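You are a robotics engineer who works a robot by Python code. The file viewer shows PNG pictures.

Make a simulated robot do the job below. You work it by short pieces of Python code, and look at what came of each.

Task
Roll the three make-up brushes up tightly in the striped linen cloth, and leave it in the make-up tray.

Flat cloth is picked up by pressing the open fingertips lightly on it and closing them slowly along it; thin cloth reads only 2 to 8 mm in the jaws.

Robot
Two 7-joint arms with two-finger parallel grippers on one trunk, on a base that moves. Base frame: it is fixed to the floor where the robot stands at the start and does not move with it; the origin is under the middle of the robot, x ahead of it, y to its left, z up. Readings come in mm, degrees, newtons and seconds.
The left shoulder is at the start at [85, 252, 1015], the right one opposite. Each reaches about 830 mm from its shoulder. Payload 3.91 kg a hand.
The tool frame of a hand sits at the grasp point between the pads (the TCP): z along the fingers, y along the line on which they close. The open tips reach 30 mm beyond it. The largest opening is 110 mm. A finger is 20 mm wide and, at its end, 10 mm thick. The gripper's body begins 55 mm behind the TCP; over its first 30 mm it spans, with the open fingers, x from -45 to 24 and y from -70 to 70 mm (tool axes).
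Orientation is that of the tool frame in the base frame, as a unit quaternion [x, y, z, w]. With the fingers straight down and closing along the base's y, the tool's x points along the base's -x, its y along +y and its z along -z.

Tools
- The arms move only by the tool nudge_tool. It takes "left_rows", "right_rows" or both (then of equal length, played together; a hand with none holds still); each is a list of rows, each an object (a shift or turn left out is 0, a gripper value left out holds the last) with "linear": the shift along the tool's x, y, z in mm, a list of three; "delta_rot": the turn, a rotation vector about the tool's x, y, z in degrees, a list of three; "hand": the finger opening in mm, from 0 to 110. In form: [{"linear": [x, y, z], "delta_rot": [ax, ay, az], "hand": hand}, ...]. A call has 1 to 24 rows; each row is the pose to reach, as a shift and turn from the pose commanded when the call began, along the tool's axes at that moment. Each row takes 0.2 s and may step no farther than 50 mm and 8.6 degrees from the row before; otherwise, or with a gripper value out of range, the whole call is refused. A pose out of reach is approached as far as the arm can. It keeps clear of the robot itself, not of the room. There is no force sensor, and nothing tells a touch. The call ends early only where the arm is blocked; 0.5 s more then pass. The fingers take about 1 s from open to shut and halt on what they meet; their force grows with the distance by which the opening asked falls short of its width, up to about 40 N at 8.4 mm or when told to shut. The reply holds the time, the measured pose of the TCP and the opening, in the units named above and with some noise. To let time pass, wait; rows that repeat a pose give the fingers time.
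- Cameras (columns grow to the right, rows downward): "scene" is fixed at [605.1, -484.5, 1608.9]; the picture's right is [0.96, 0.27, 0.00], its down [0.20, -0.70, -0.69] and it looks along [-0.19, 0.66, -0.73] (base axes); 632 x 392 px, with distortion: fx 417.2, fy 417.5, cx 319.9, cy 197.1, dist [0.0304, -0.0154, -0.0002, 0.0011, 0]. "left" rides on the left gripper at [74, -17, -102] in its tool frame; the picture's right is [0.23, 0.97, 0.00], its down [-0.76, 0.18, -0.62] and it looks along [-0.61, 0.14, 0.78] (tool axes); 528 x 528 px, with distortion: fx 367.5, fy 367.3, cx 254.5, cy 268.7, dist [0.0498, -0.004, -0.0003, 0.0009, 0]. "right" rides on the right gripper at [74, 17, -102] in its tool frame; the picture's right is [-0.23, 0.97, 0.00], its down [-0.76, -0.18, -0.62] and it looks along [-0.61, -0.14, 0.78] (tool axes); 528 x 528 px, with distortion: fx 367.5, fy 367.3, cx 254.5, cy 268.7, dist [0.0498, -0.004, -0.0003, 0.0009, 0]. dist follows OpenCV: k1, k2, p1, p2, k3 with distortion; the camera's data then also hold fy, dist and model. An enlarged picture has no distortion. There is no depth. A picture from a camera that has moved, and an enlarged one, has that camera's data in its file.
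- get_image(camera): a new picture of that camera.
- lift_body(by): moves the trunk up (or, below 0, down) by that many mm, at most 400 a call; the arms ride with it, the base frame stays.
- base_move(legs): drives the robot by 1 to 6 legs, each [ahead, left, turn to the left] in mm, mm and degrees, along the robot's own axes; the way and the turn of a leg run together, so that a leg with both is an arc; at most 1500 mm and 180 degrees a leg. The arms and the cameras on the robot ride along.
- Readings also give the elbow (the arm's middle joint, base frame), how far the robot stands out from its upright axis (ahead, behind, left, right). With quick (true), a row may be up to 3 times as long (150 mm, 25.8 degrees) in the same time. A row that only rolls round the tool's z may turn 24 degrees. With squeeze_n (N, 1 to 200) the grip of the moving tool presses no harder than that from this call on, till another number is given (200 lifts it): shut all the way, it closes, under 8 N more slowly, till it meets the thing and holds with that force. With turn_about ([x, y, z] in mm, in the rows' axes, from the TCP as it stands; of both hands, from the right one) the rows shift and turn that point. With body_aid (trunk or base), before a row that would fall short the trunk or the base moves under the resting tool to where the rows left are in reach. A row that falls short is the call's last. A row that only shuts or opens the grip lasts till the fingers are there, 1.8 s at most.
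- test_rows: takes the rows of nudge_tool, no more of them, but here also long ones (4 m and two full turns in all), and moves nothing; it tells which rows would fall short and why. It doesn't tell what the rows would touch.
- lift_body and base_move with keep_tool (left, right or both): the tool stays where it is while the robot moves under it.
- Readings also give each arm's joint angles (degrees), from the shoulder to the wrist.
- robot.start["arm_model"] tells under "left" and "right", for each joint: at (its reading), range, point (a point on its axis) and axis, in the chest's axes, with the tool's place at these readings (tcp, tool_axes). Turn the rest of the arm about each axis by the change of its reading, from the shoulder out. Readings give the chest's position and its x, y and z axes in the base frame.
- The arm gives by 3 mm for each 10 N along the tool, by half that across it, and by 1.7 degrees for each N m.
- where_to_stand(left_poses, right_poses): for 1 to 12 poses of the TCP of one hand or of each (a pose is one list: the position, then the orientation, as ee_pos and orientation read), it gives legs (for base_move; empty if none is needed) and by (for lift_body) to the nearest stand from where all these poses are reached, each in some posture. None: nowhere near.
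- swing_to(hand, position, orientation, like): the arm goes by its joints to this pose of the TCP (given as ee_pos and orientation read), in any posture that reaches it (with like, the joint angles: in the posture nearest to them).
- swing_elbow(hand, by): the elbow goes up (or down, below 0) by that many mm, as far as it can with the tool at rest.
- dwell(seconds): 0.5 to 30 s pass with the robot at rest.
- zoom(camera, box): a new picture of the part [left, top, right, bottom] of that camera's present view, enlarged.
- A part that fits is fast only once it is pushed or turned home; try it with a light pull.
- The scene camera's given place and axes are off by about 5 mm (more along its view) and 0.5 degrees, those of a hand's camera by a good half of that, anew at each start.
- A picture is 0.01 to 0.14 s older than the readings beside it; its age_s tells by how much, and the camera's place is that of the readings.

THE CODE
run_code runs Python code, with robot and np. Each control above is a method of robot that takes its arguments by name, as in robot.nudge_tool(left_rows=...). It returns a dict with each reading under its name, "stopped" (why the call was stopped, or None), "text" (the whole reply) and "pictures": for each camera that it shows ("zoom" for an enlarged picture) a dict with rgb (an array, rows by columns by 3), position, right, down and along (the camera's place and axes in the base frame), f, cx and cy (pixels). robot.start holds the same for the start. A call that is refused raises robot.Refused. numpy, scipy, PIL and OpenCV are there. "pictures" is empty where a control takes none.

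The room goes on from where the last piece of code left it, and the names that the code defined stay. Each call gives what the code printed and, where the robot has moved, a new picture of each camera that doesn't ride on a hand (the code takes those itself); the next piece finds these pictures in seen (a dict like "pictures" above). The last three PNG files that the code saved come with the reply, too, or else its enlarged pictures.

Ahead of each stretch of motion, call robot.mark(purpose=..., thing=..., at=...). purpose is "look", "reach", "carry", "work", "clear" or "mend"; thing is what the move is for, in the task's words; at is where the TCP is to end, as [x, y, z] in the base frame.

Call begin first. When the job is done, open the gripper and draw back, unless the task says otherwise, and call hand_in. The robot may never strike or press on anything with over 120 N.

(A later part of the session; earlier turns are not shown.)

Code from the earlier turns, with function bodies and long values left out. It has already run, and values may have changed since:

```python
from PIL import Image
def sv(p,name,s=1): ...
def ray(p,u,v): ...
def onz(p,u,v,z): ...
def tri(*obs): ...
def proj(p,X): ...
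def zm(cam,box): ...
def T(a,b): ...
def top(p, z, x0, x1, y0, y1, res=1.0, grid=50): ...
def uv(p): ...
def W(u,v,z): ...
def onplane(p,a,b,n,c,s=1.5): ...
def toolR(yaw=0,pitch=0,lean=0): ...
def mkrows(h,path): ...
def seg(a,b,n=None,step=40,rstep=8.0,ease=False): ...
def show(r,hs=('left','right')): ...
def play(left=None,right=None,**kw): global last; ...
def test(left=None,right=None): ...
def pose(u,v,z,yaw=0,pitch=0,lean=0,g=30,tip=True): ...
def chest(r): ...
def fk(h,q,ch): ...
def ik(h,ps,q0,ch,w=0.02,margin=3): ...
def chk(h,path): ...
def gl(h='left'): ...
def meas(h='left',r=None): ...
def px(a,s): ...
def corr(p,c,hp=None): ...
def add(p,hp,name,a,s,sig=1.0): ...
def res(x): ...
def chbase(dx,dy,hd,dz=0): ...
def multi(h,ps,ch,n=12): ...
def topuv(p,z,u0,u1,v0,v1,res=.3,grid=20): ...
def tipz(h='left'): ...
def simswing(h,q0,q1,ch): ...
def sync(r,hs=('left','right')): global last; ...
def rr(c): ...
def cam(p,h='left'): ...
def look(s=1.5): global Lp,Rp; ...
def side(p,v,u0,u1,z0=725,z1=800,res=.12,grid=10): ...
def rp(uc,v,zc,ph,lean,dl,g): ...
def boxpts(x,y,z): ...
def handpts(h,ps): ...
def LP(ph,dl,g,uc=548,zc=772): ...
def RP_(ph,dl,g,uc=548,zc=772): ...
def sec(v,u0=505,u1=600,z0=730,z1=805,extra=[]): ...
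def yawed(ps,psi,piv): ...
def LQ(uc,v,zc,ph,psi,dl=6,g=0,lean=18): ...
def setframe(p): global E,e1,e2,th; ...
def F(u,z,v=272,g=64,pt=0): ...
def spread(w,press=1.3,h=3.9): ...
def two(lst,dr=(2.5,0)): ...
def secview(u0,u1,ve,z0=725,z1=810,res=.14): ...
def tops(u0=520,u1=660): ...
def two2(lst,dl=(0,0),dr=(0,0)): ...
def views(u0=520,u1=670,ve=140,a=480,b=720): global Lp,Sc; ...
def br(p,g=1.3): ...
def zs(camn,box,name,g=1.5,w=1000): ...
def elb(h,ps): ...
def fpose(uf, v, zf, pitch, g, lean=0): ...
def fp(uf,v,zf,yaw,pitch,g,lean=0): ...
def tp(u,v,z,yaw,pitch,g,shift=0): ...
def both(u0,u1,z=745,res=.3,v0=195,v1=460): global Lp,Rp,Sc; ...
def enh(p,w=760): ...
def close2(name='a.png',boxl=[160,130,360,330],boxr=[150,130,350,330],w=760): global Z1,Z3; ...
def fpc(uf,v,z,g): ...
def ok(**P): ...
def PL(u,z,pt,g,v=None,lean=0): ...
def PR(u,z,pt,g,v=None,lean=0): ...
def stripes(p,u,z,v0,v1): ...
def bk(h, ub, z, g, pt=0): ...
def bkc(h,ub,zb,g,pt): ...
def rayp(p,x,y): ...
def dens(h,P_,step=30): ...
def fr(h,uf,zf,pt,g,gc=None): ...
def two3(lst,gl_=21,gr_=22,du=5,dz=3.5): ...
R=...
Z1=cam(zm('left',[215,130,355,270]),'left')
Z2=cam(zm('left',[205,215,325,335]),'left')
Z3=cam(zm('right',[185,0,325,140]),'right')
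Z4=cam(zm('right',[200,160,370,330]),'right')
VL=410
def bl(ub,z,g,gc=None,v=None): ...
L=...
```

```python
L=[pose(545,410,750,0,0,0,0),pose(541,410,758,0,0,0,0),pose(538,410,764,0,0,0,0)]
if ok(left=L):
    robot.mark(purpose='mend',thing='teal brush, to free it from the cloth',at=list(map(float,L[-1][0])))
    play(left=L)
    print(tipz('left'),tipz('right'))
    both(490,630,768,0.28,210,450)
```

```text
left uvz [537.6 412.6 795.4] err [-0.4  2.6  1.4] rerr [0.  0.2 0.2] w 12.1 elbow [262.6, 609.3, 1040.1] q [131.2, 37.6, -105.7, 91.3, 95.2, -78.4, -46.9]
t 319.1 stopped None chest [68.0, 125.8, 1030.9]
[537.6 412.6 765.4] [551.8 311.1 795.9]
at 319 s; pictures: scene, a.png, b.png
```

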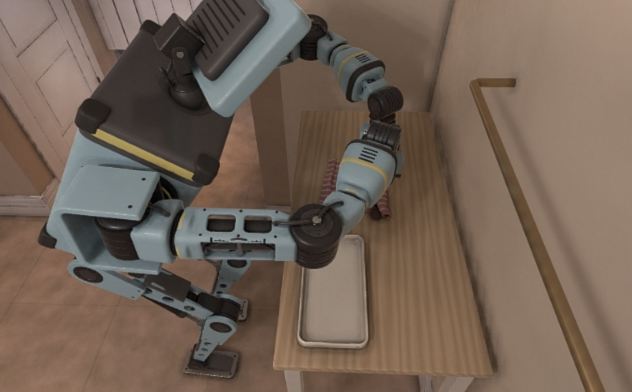

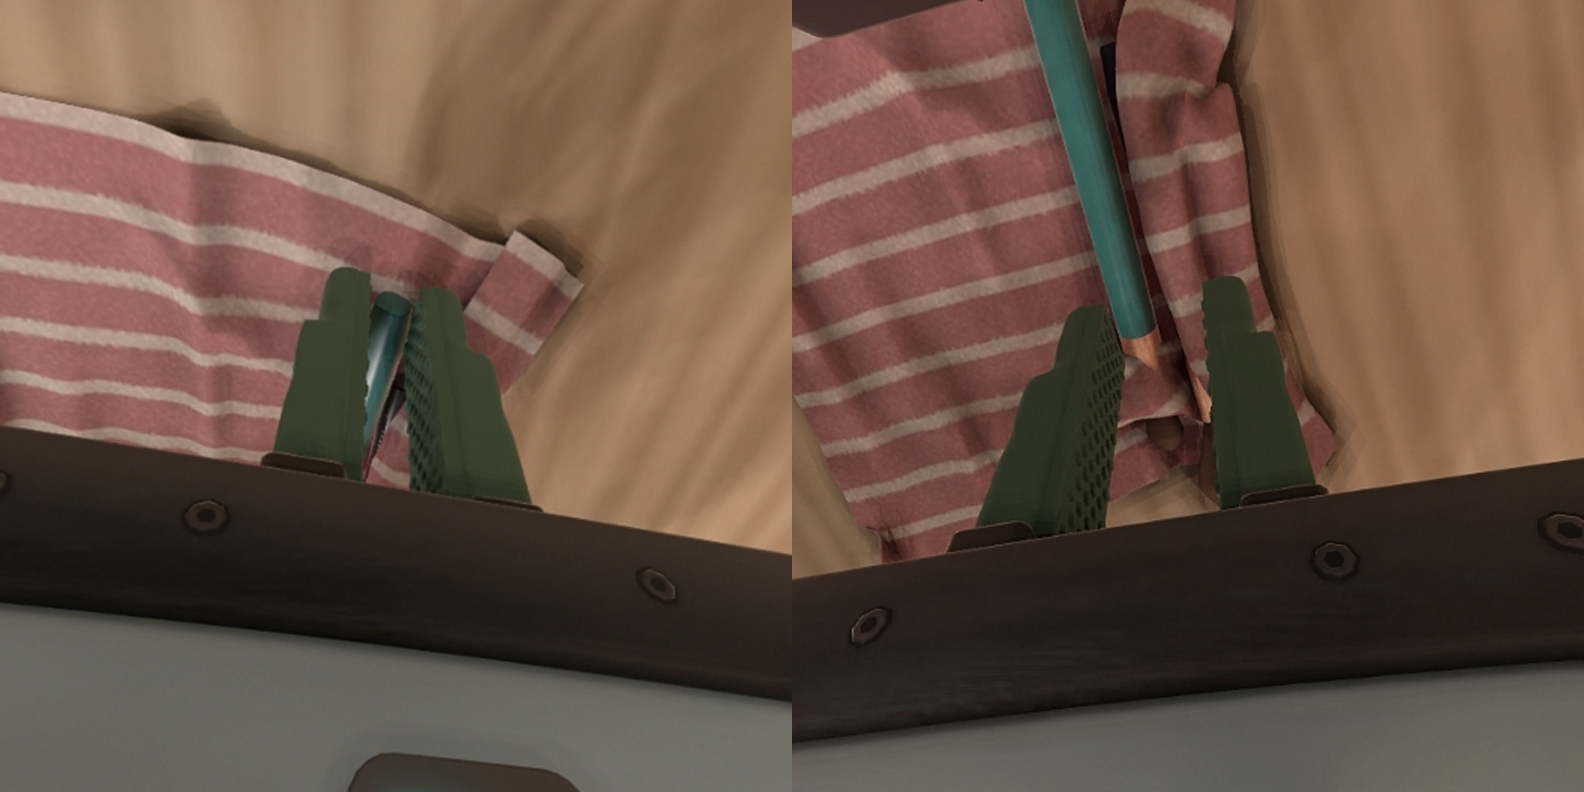

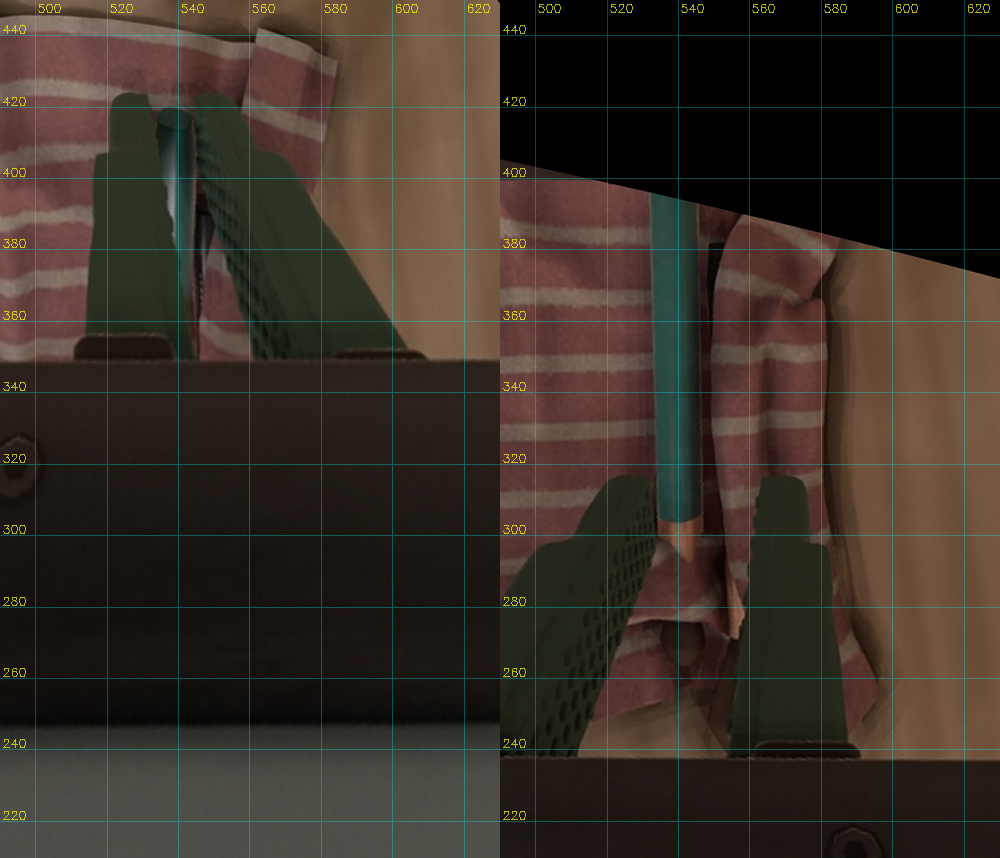

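```python
def rb(ub,v,z,g,ln): return pose(ub-g/2,v,z,0,0,ln,g)
R=[rb(548,313,783,20,-22),rb(543.5,315,770,18,-25),rb(543,315,762,17,-25),rb(541,315,756,17,-25),rb(540.5,315,750.5,16.5,-25)]
L=[pose(u,410,z,0,0,0,0) for u,z in ((538,764),(538,764),(537,762),(535,760),(533,758))]
for a,b in zip(L,R):
    A=handpts('left',a);B=handpts('right',b)
    print(np.sqrt(((A[:,None]-B[None])**2).sum(-1)).min().round(1),end=' ')
if ok(left=L,right=R):
    robot.mark(purpose='mend',thing='hold the cloth back from the teal brush',at=list(map(float,R[-1][0])))
    play(left=L,right=R)
    print(tipz('left'),tipz('right'))
    both(490,630,755,0.28,210,450)
```

```text
26.4 21.5 20.1 19.9 21.2 left uvz [532.3 413.2 788.4] err [-0.7  3.2  0.4] rerr [0.  0.2 0.3] w 12.1 elbow [260.5, 615.5, 1042.0] q [130.6, 38.2, -105.9, 92.6, 94.4, -77.8, -46.0]
right uvz [534.1 302.1 783.9] err [ 1.8 -0.3  6.2] rerr [ 0.5 -0.6 -0. ] w 17.2 elbow [464.1, -52.7, 956.0] q [112.9, 6.4, -85.3, 79.0, -98.5, 65.9, -9.4]
t 320.7 stopped None chest [68.6, 124.5, 1032.7]
[532.2 413.2 758.4] [534.4 315.  756.8]
at 321 s; pictures: scene, a.png, b.png
```

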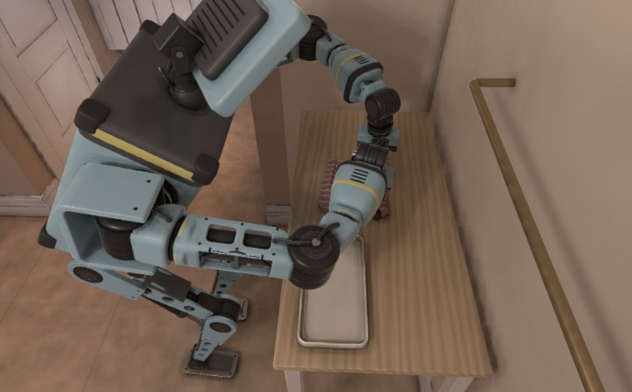

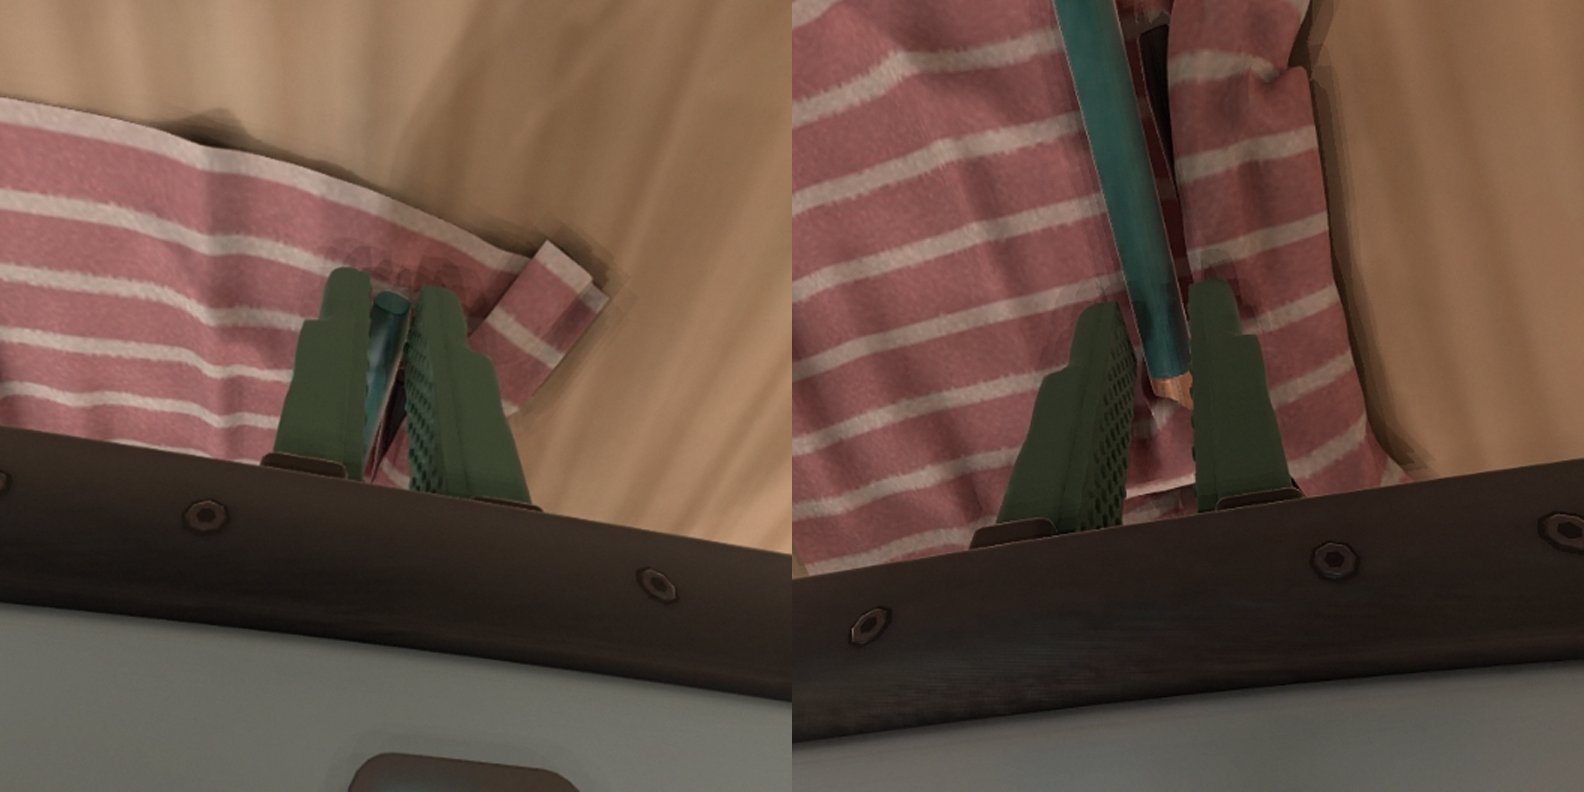

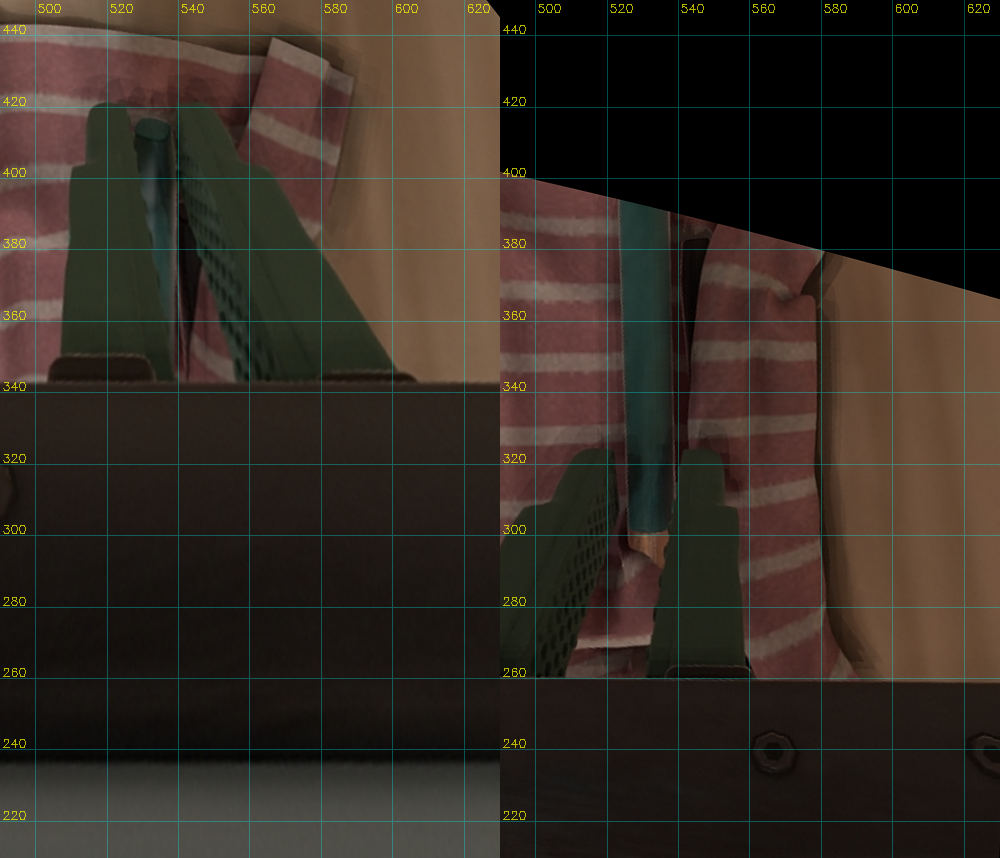

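```python
Rr=rb(541,315,755,16.5,-25)
L=[pose(532.5,410+d,758+d*.1,0,0,0,0) for d in (0,5,12,20,28,36)]
R=[Rr]*len(L)
if ok(left=L,right=R):
    robot.mark(purpose='mend',thing='draw the teal brush out of the cloth',at=list(map(float,L[-1][0])))
    play(left=L,right=R)
    print(tipz('left'),tipz('right'))
    both(490,630,755,0.28,230,470)
```

```text
left uvz [532.4 447.6 790.6] err [-0.1  1.6 -1. ] rerr [0.  0.2 0.3] w 12.1 elbow [244.5, 629.6, 1041.6] q [132.6, 42.0, -107.0, 91.9, 95.6, -78.2, -50.8]
right uvz [532.8 302.8 783.1] err [0.1 0.5 0.9] rerr [ 0.2 -0.1  0.3] w 16.0 elbow [464.4, -50.0, 953.7] q [113.6, 6.3, -85.0, 79.3, -97.9, 66.6, -9.3]
t 324.8 stopped None chest [69.1, 126.5, 1026.9]
[532.4 447.6 760.6] [532.8 315.6 755.9]
at 325 s; pictures: scene, a.png, b.png
```

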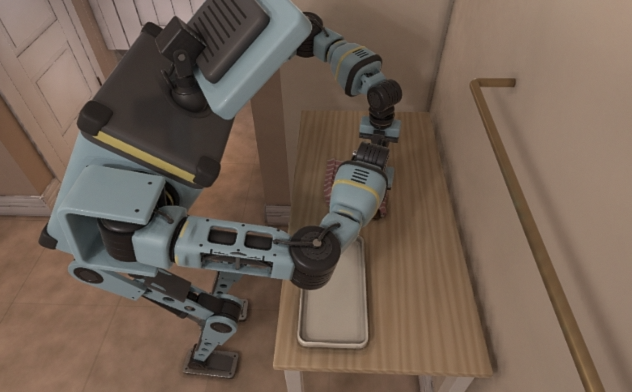

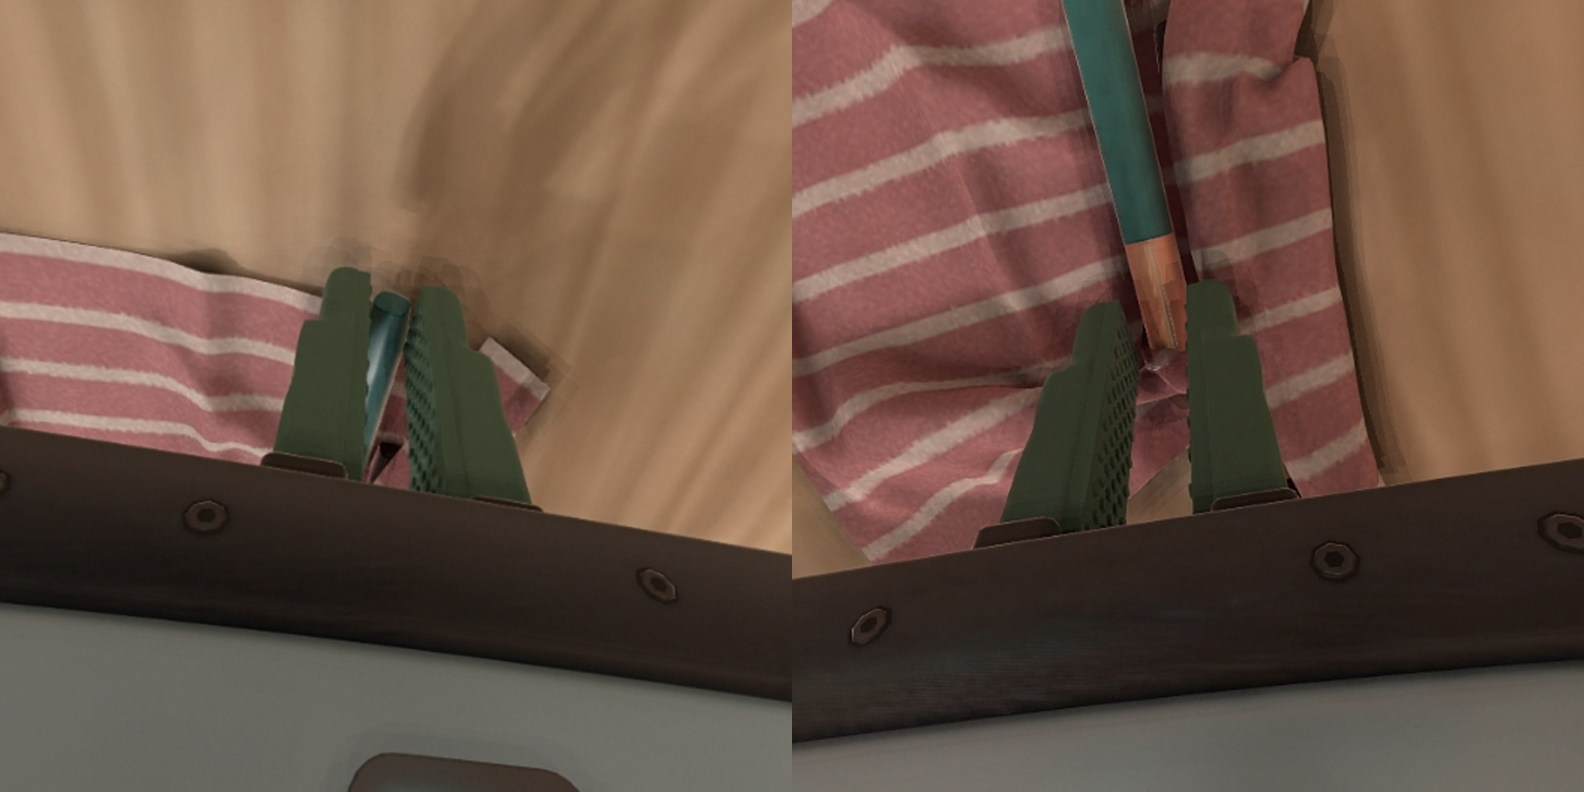

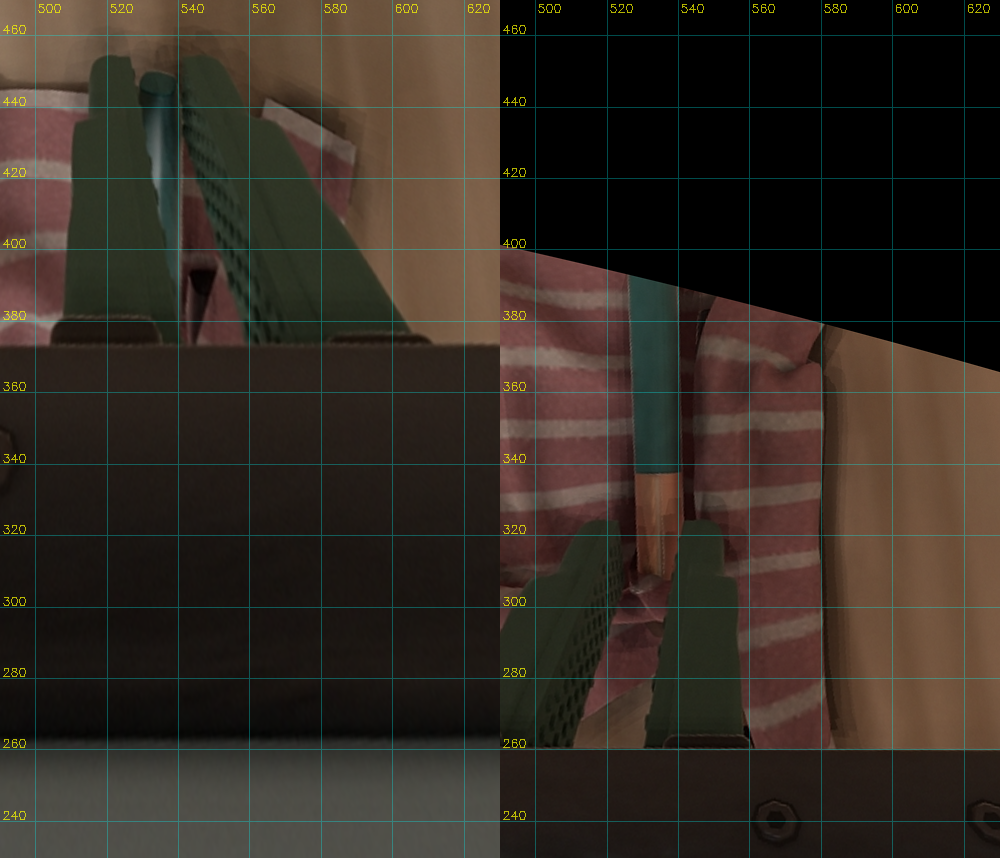

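```python
L=[pose(532.5,410+d,758+d*.14,0,0,0,0) for d in (41,47,53,59,66,73,80)]
print(elb('left',L[-1]))
if ok(left=L):
    robot.mark(purpose='mend',thing='draw the teal brush out of the cloth',at=list(map(float,L[-1][0])))
    play(left=L)
    print(tipz('left'),tipz('right'))
    both(490,630,755,0.28,230,470)
```

```text
(array([ 369.,  575., 1044.]), array([ 133.,   46., -107.,   90.,   96.,  -79.,  -57.]), np.float64(0.0))
left uvz [533.6 490.4 799.7] err [1.1 0.4 0.5] rerr [-0.1  0.2  0.2] w 12.0 elbow [227.4, 643.6, 1045.3] q [132.5, 45.7, -106.7, 89.0, 96.0, -79.2, -57.4]
t 326.9 stopped None chest [68.5, 125.5, 1029.7]
[533.5 490.4 769.7] [531.4 315.6 754.5]
at 328 s; pictures: scene, a.png, b.png
```

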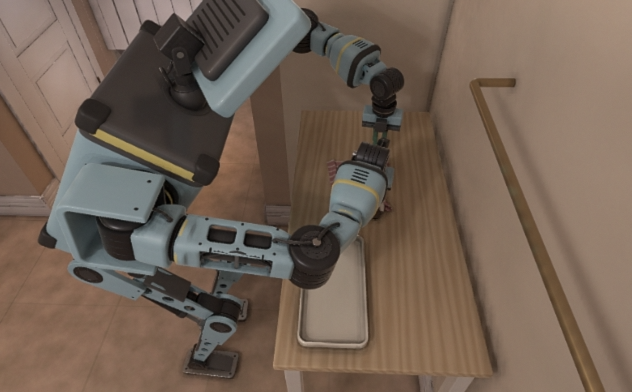

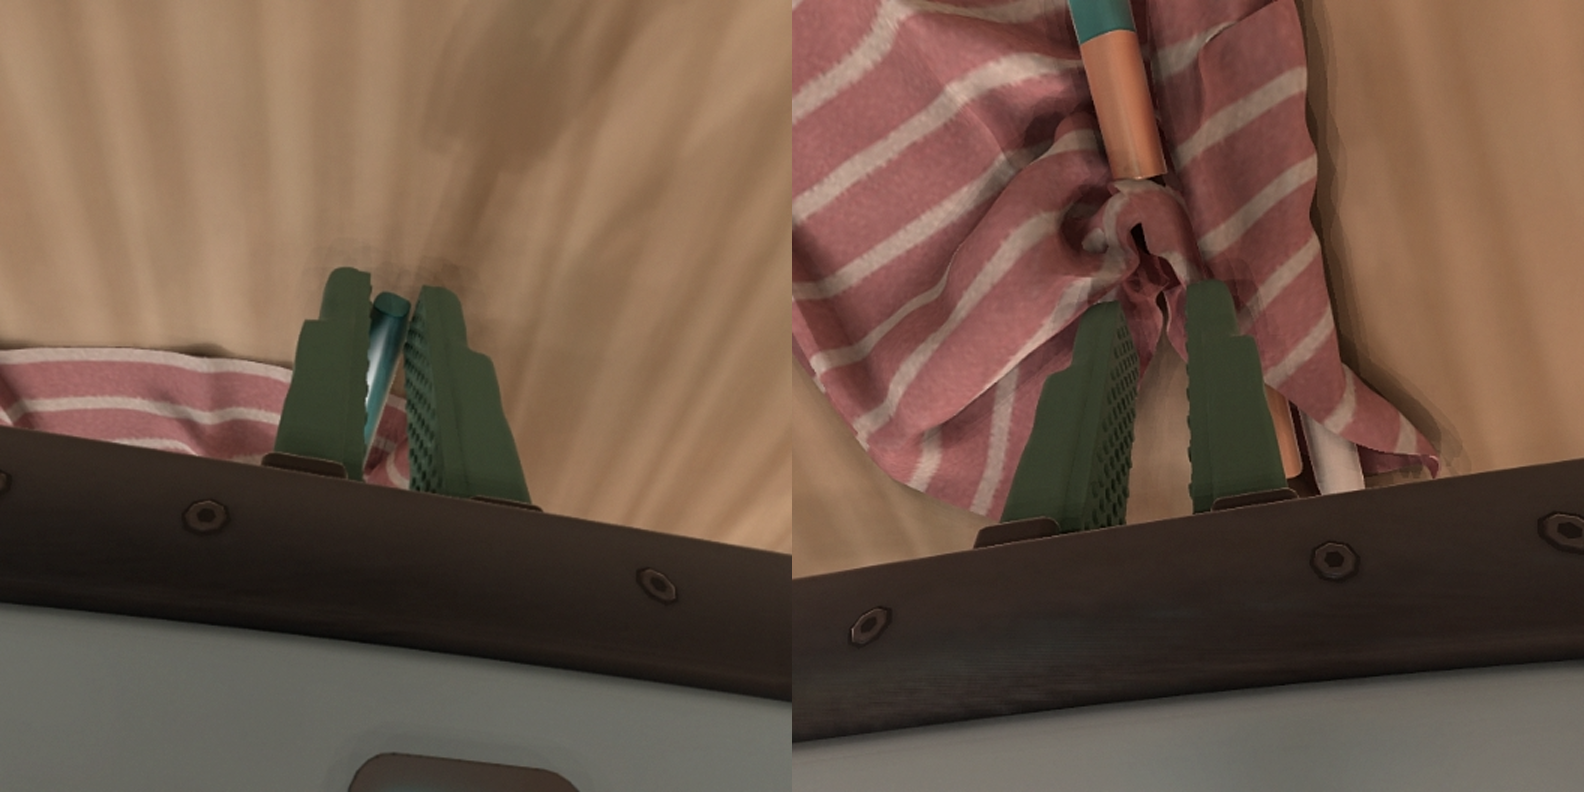

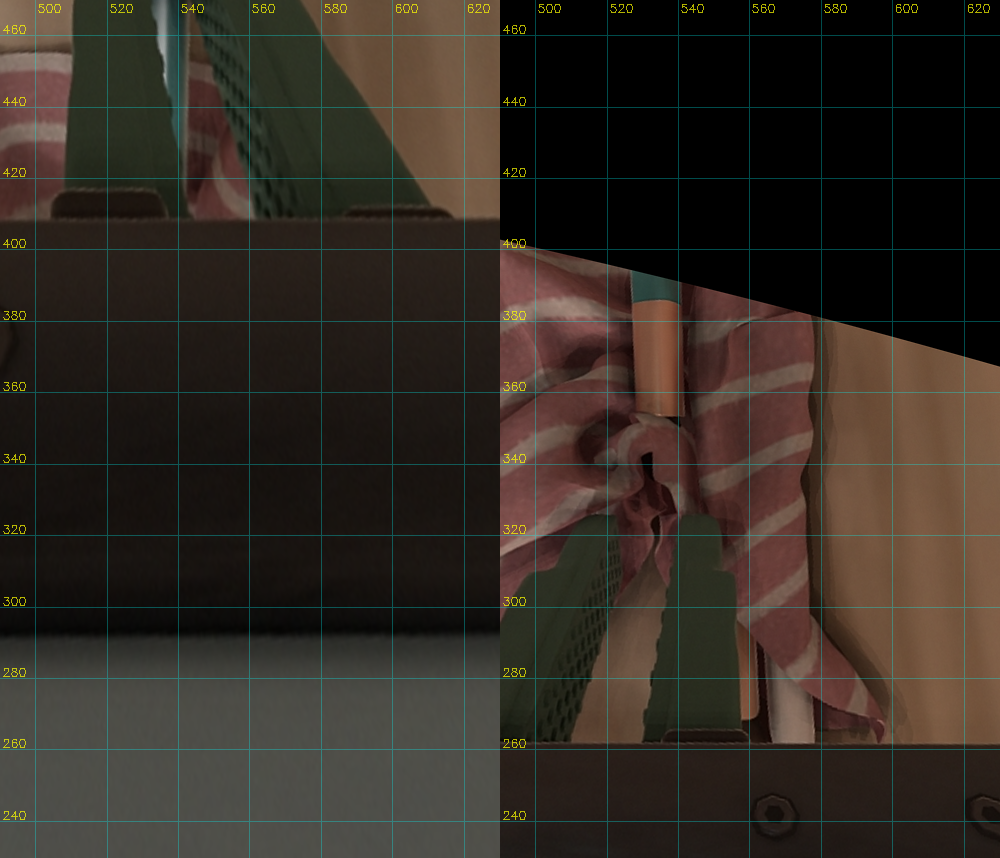

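```python
Z3=cam(zm('right',[140,60,330,250]),'right')
Image.fromarray(enh(Z3,1000)).save('a.png')
zs('scene',[320,130,420,230],'c.png',1.6,900)
print(uv(Z3['position']))
```

```text
[551.6 327.8 902.1]
at 330 s; pictures: a.png, c.png
```

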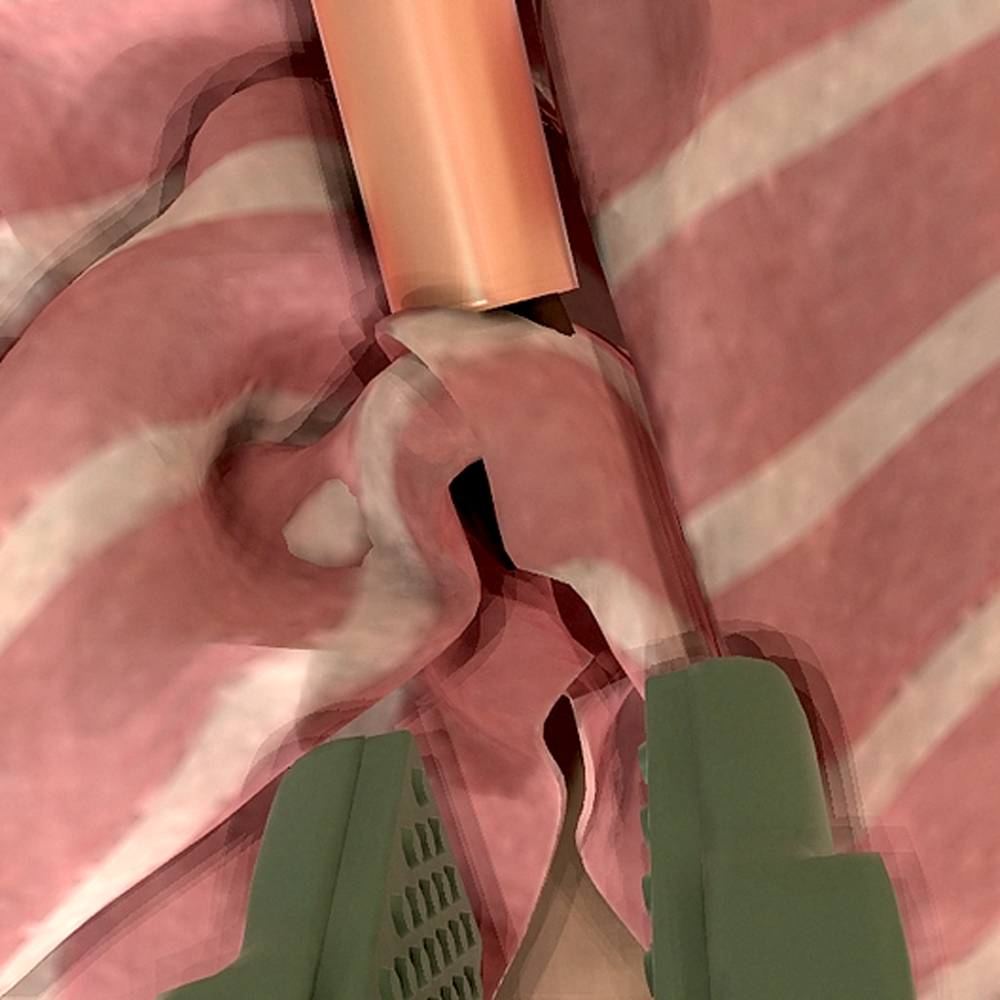

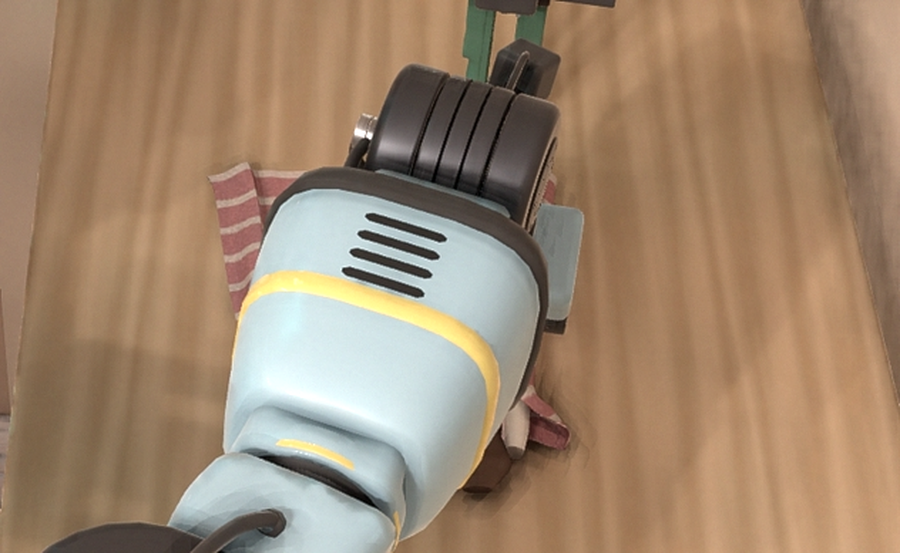

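```python
R=[rb(541,316,757,26,-25),rb(539.5,317,752,30,-25),rb(537.5,318,748.5,28,-25),rb(536,318,747.5,18,-25),rb(535,318,747.5,9,-25),rb(534,318,747.5,6,-25),rb(534,318,747.5,6,-25)]
R[-1][2]=0;R[-2][2]=0
if ok(right=R):
    robot.mark(purpose='mend',thing='pinch the cloth behind the teal brush',at=list(map(float,R[-1][0])))
    play(right=R,squeeze_n=40)
    print(tipz('left'),tipz('right'))
    Z3=cam(zm('right',[120,40,350,270]),'right')
    Image.fromarray(enh(Z3,900)).save('a.png')
```

```text
right uvz [531.2 305.6 773.9] err [ 0.2  0.3 -0.8] rerr [ 0.2 -0.1  0.3] w 0.0 elbow [457.5, -48.0, 949.6] q [112.2, 5.9, -85.7, 78.6, -98.9, 65.5, -9.5]
t 336.9 stopped None chest [68.7, 125.7, 1029.7]
[532.9 490.4 769.7] [531.2 318.4 746.7]
at 337 s; pictures: scene, a.png
```

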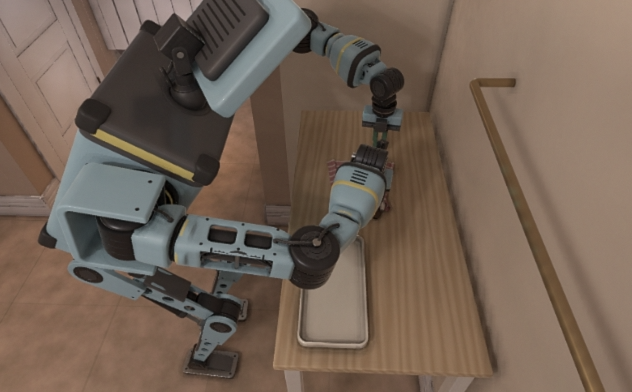

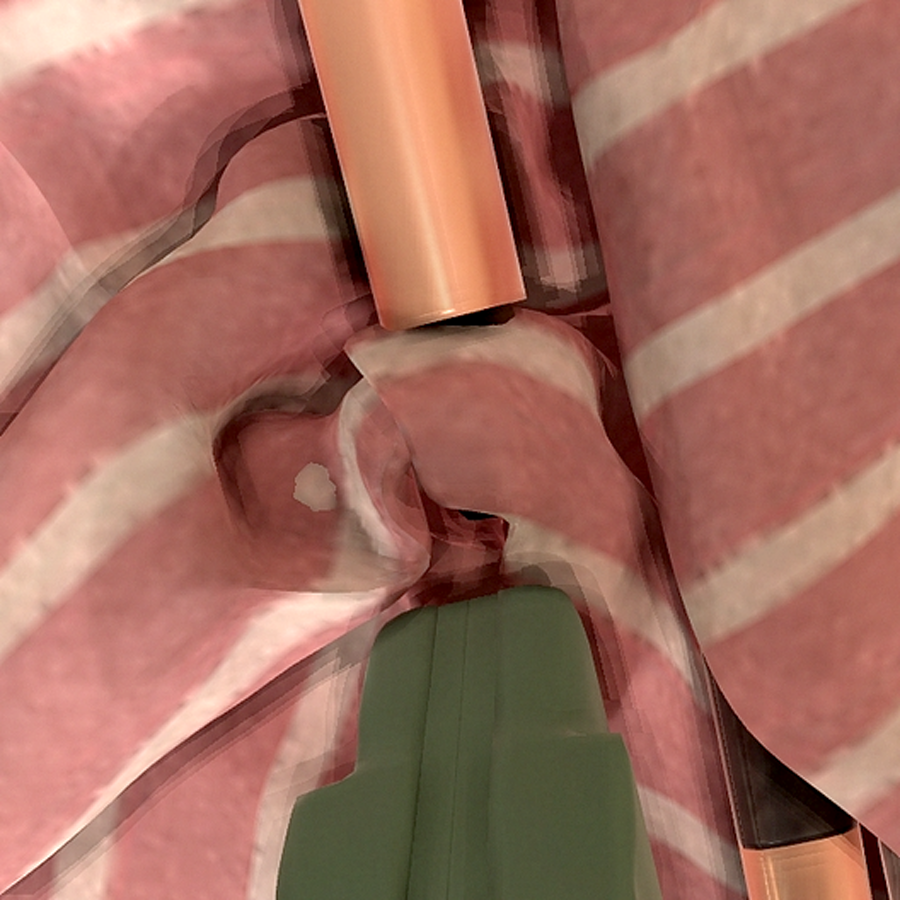

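```python
R=[pose(529,320,760,0,0,-23,8),pose(520,326,772,0,0,-16,22),pose(508,333,776,0,0,-9,32),pose(499,338,771,0,0,-2,36),pose(497,340,758,0,0,0,36),pose(497,340,748,0,0,0,36),pose(497,340,743,0,0,0,36)]
print(chk('right',R))
if ok(right=R):
    robot.mark(purpose='mend',thing='pinch the cloth beside the teal brush',at=list(map(float,R[-1][0])))
    play(right=R)
    print(tipz('left'),tipz('right'))
    both(440,620,748,0.3,230,470)
```

```text
(7, [np.float64(18.579440567397963), np.float64(7.0000000000000036)])
right uvz [495.9 338.9 774.4] err [-1.1 -1.1  1.4] rerr [0.1 0.1 0.2] w 36.4 elbow [419.9, 66.3, 985.0] q [118.8, -15.2, -92.4, 56.8, -94.3, 86.1, -8.6]
t 338.7 stopped None chest [68.4, 125.6, 1029.8]
[532.3 490.9 770.2] [495.9 339.  744.4]
at 340 s; pictures: scene, a.png, b.png
```

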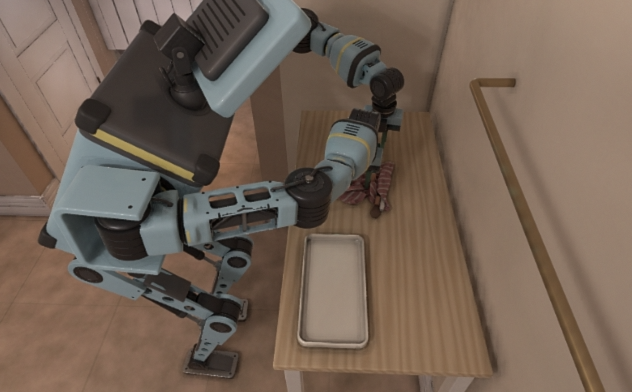

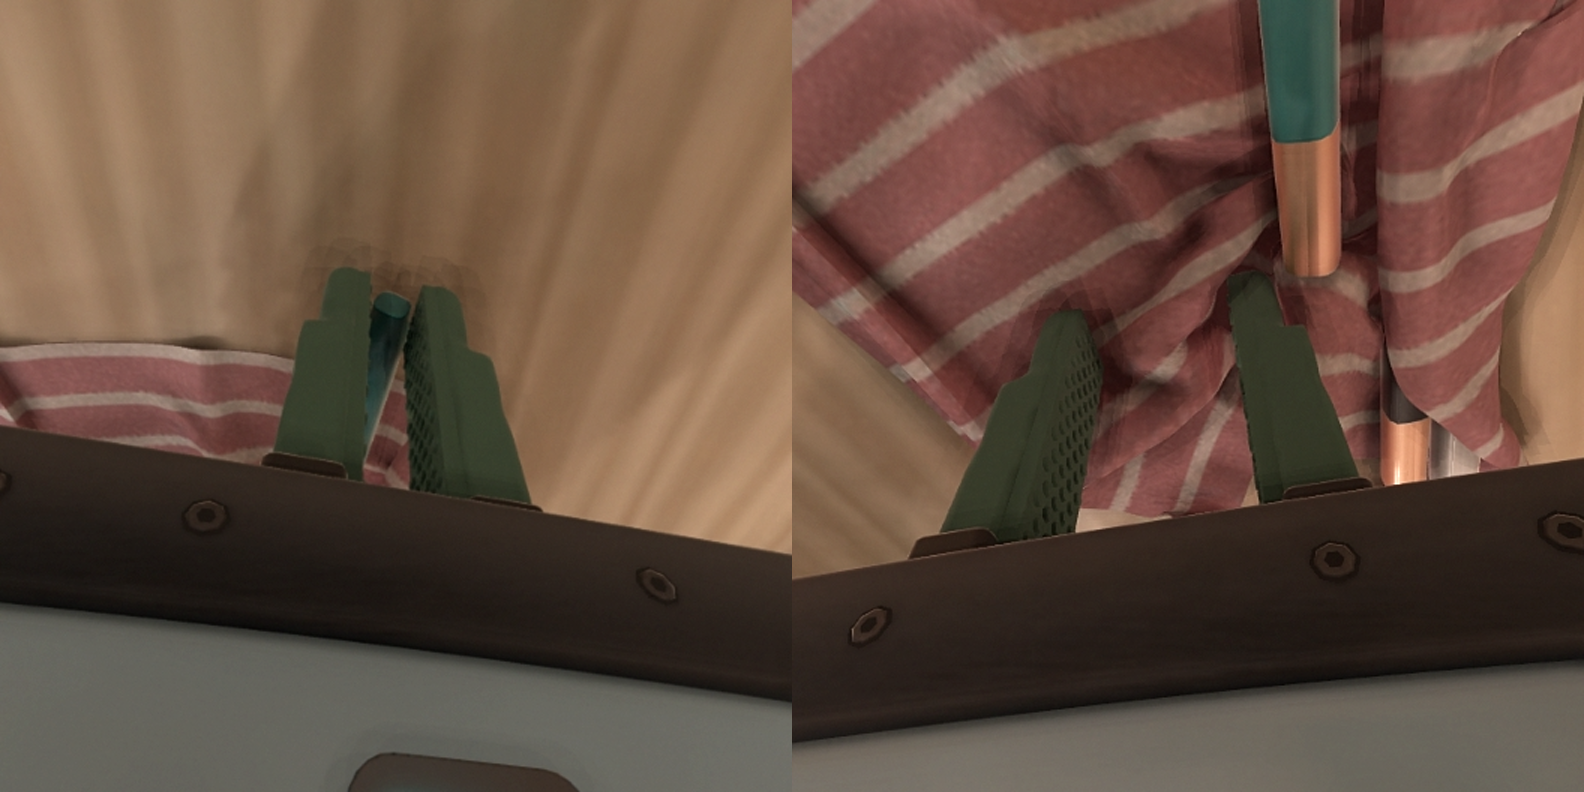

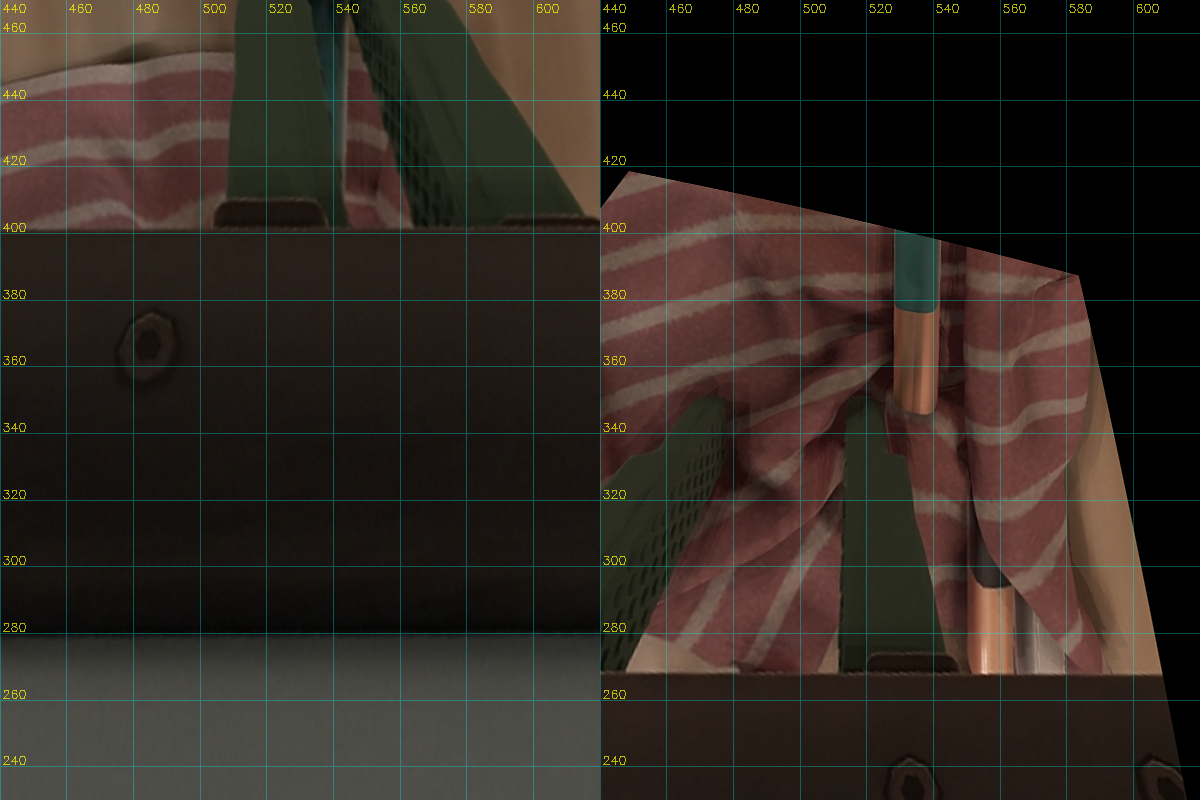

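```python
R=[pose(514-max(g,6)/2,340,742,0,0,0,g) for g in (29,21,13,6,0,0)]
if ok(right=R):
    play(right=R,squeeze_n=40)
    print(tipz('left'),tipz('right'))
    Z3=cam(zm('right',[150,60,400,310]),'right')
    Image.fromarray(enh(Z3,900)).save('a.png')
```

```text
right uvz [508.4 339.8 770.4] err [-2.6 -0.2 -1.6] rerr [0.  0.  0.2] w 6.0 elbow [415.7, 66.7, 962.1] q [114.5, -16.1, -84.5, 53.3, -103.0, 90.7, -11.9]
t 345.6 stopped None chest [69.7, 125.1, 1029.0]
[532.1 490.8 770.3] [508.4 339.8 740.4]
at 346 s; pictures: scene, a.png
```

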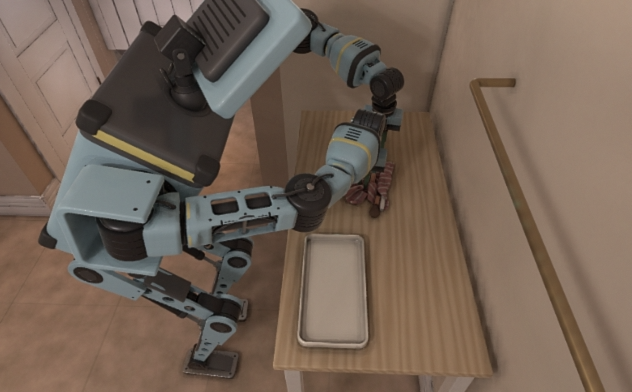

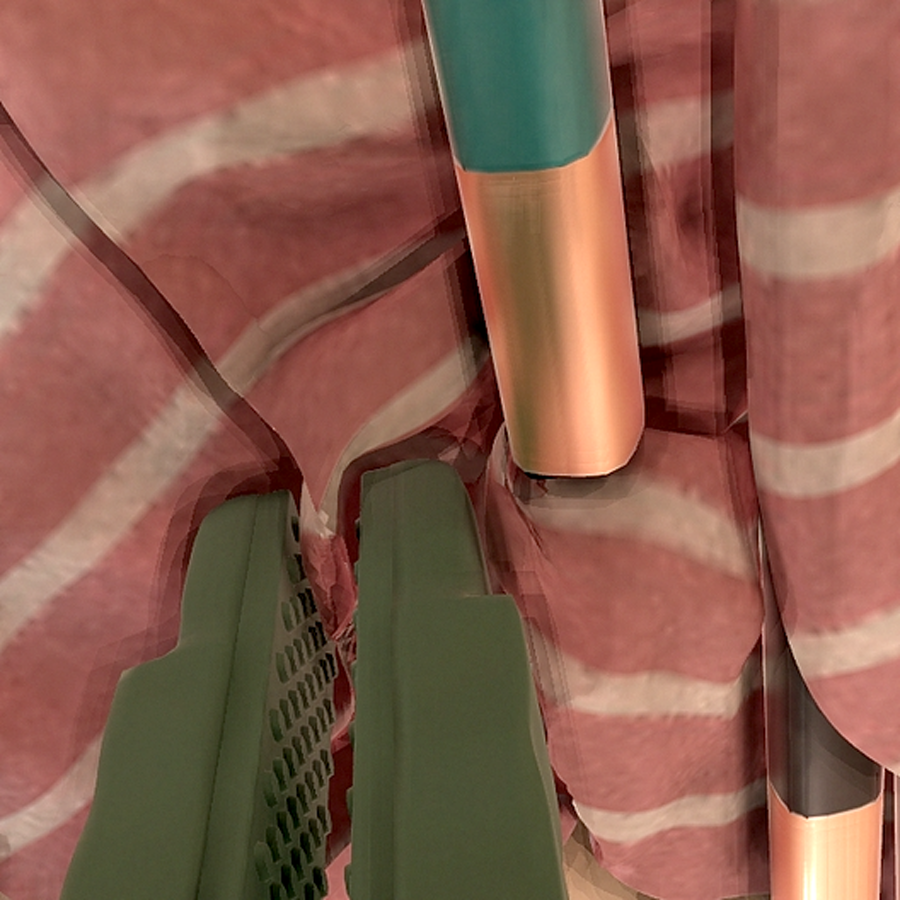

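```python
R=[pose(510-d*.08,340-d,744+min(d,10)*.2,0,0,0,0) for d in (4,11,19,27,35,43,50)]
if ok(right=R):
    robot.mark(purpose='mend',thing='draw the cloth off the teal brush',at=list(map(float,R[-1][0])))
    play(right=R)
    print(tipz('left'),tipz('right'))
    both(440,620,748,0.3,210,450)
    zs('scene',[330,140,420,230],'c.png',1.6,900)
```

```text
right uvz [502.4 289.6 776. ] err [-3.6 -0.4  0. ] rerr [ 0.2 -0.3  0.2] w 5.9 elbow [443.6, 13.3, 956.2] q [113.9, -5.0, -84.4, 71.0, -102.5, 92.4, -5.6]
t 347.4 stopped None chest [70.0, 125.1, 1029.0]
[532.2 490.7 770.2] [502.6 289.6 746. ]
at 351 s; pictures: scene, a.png, b.png, c.png
```

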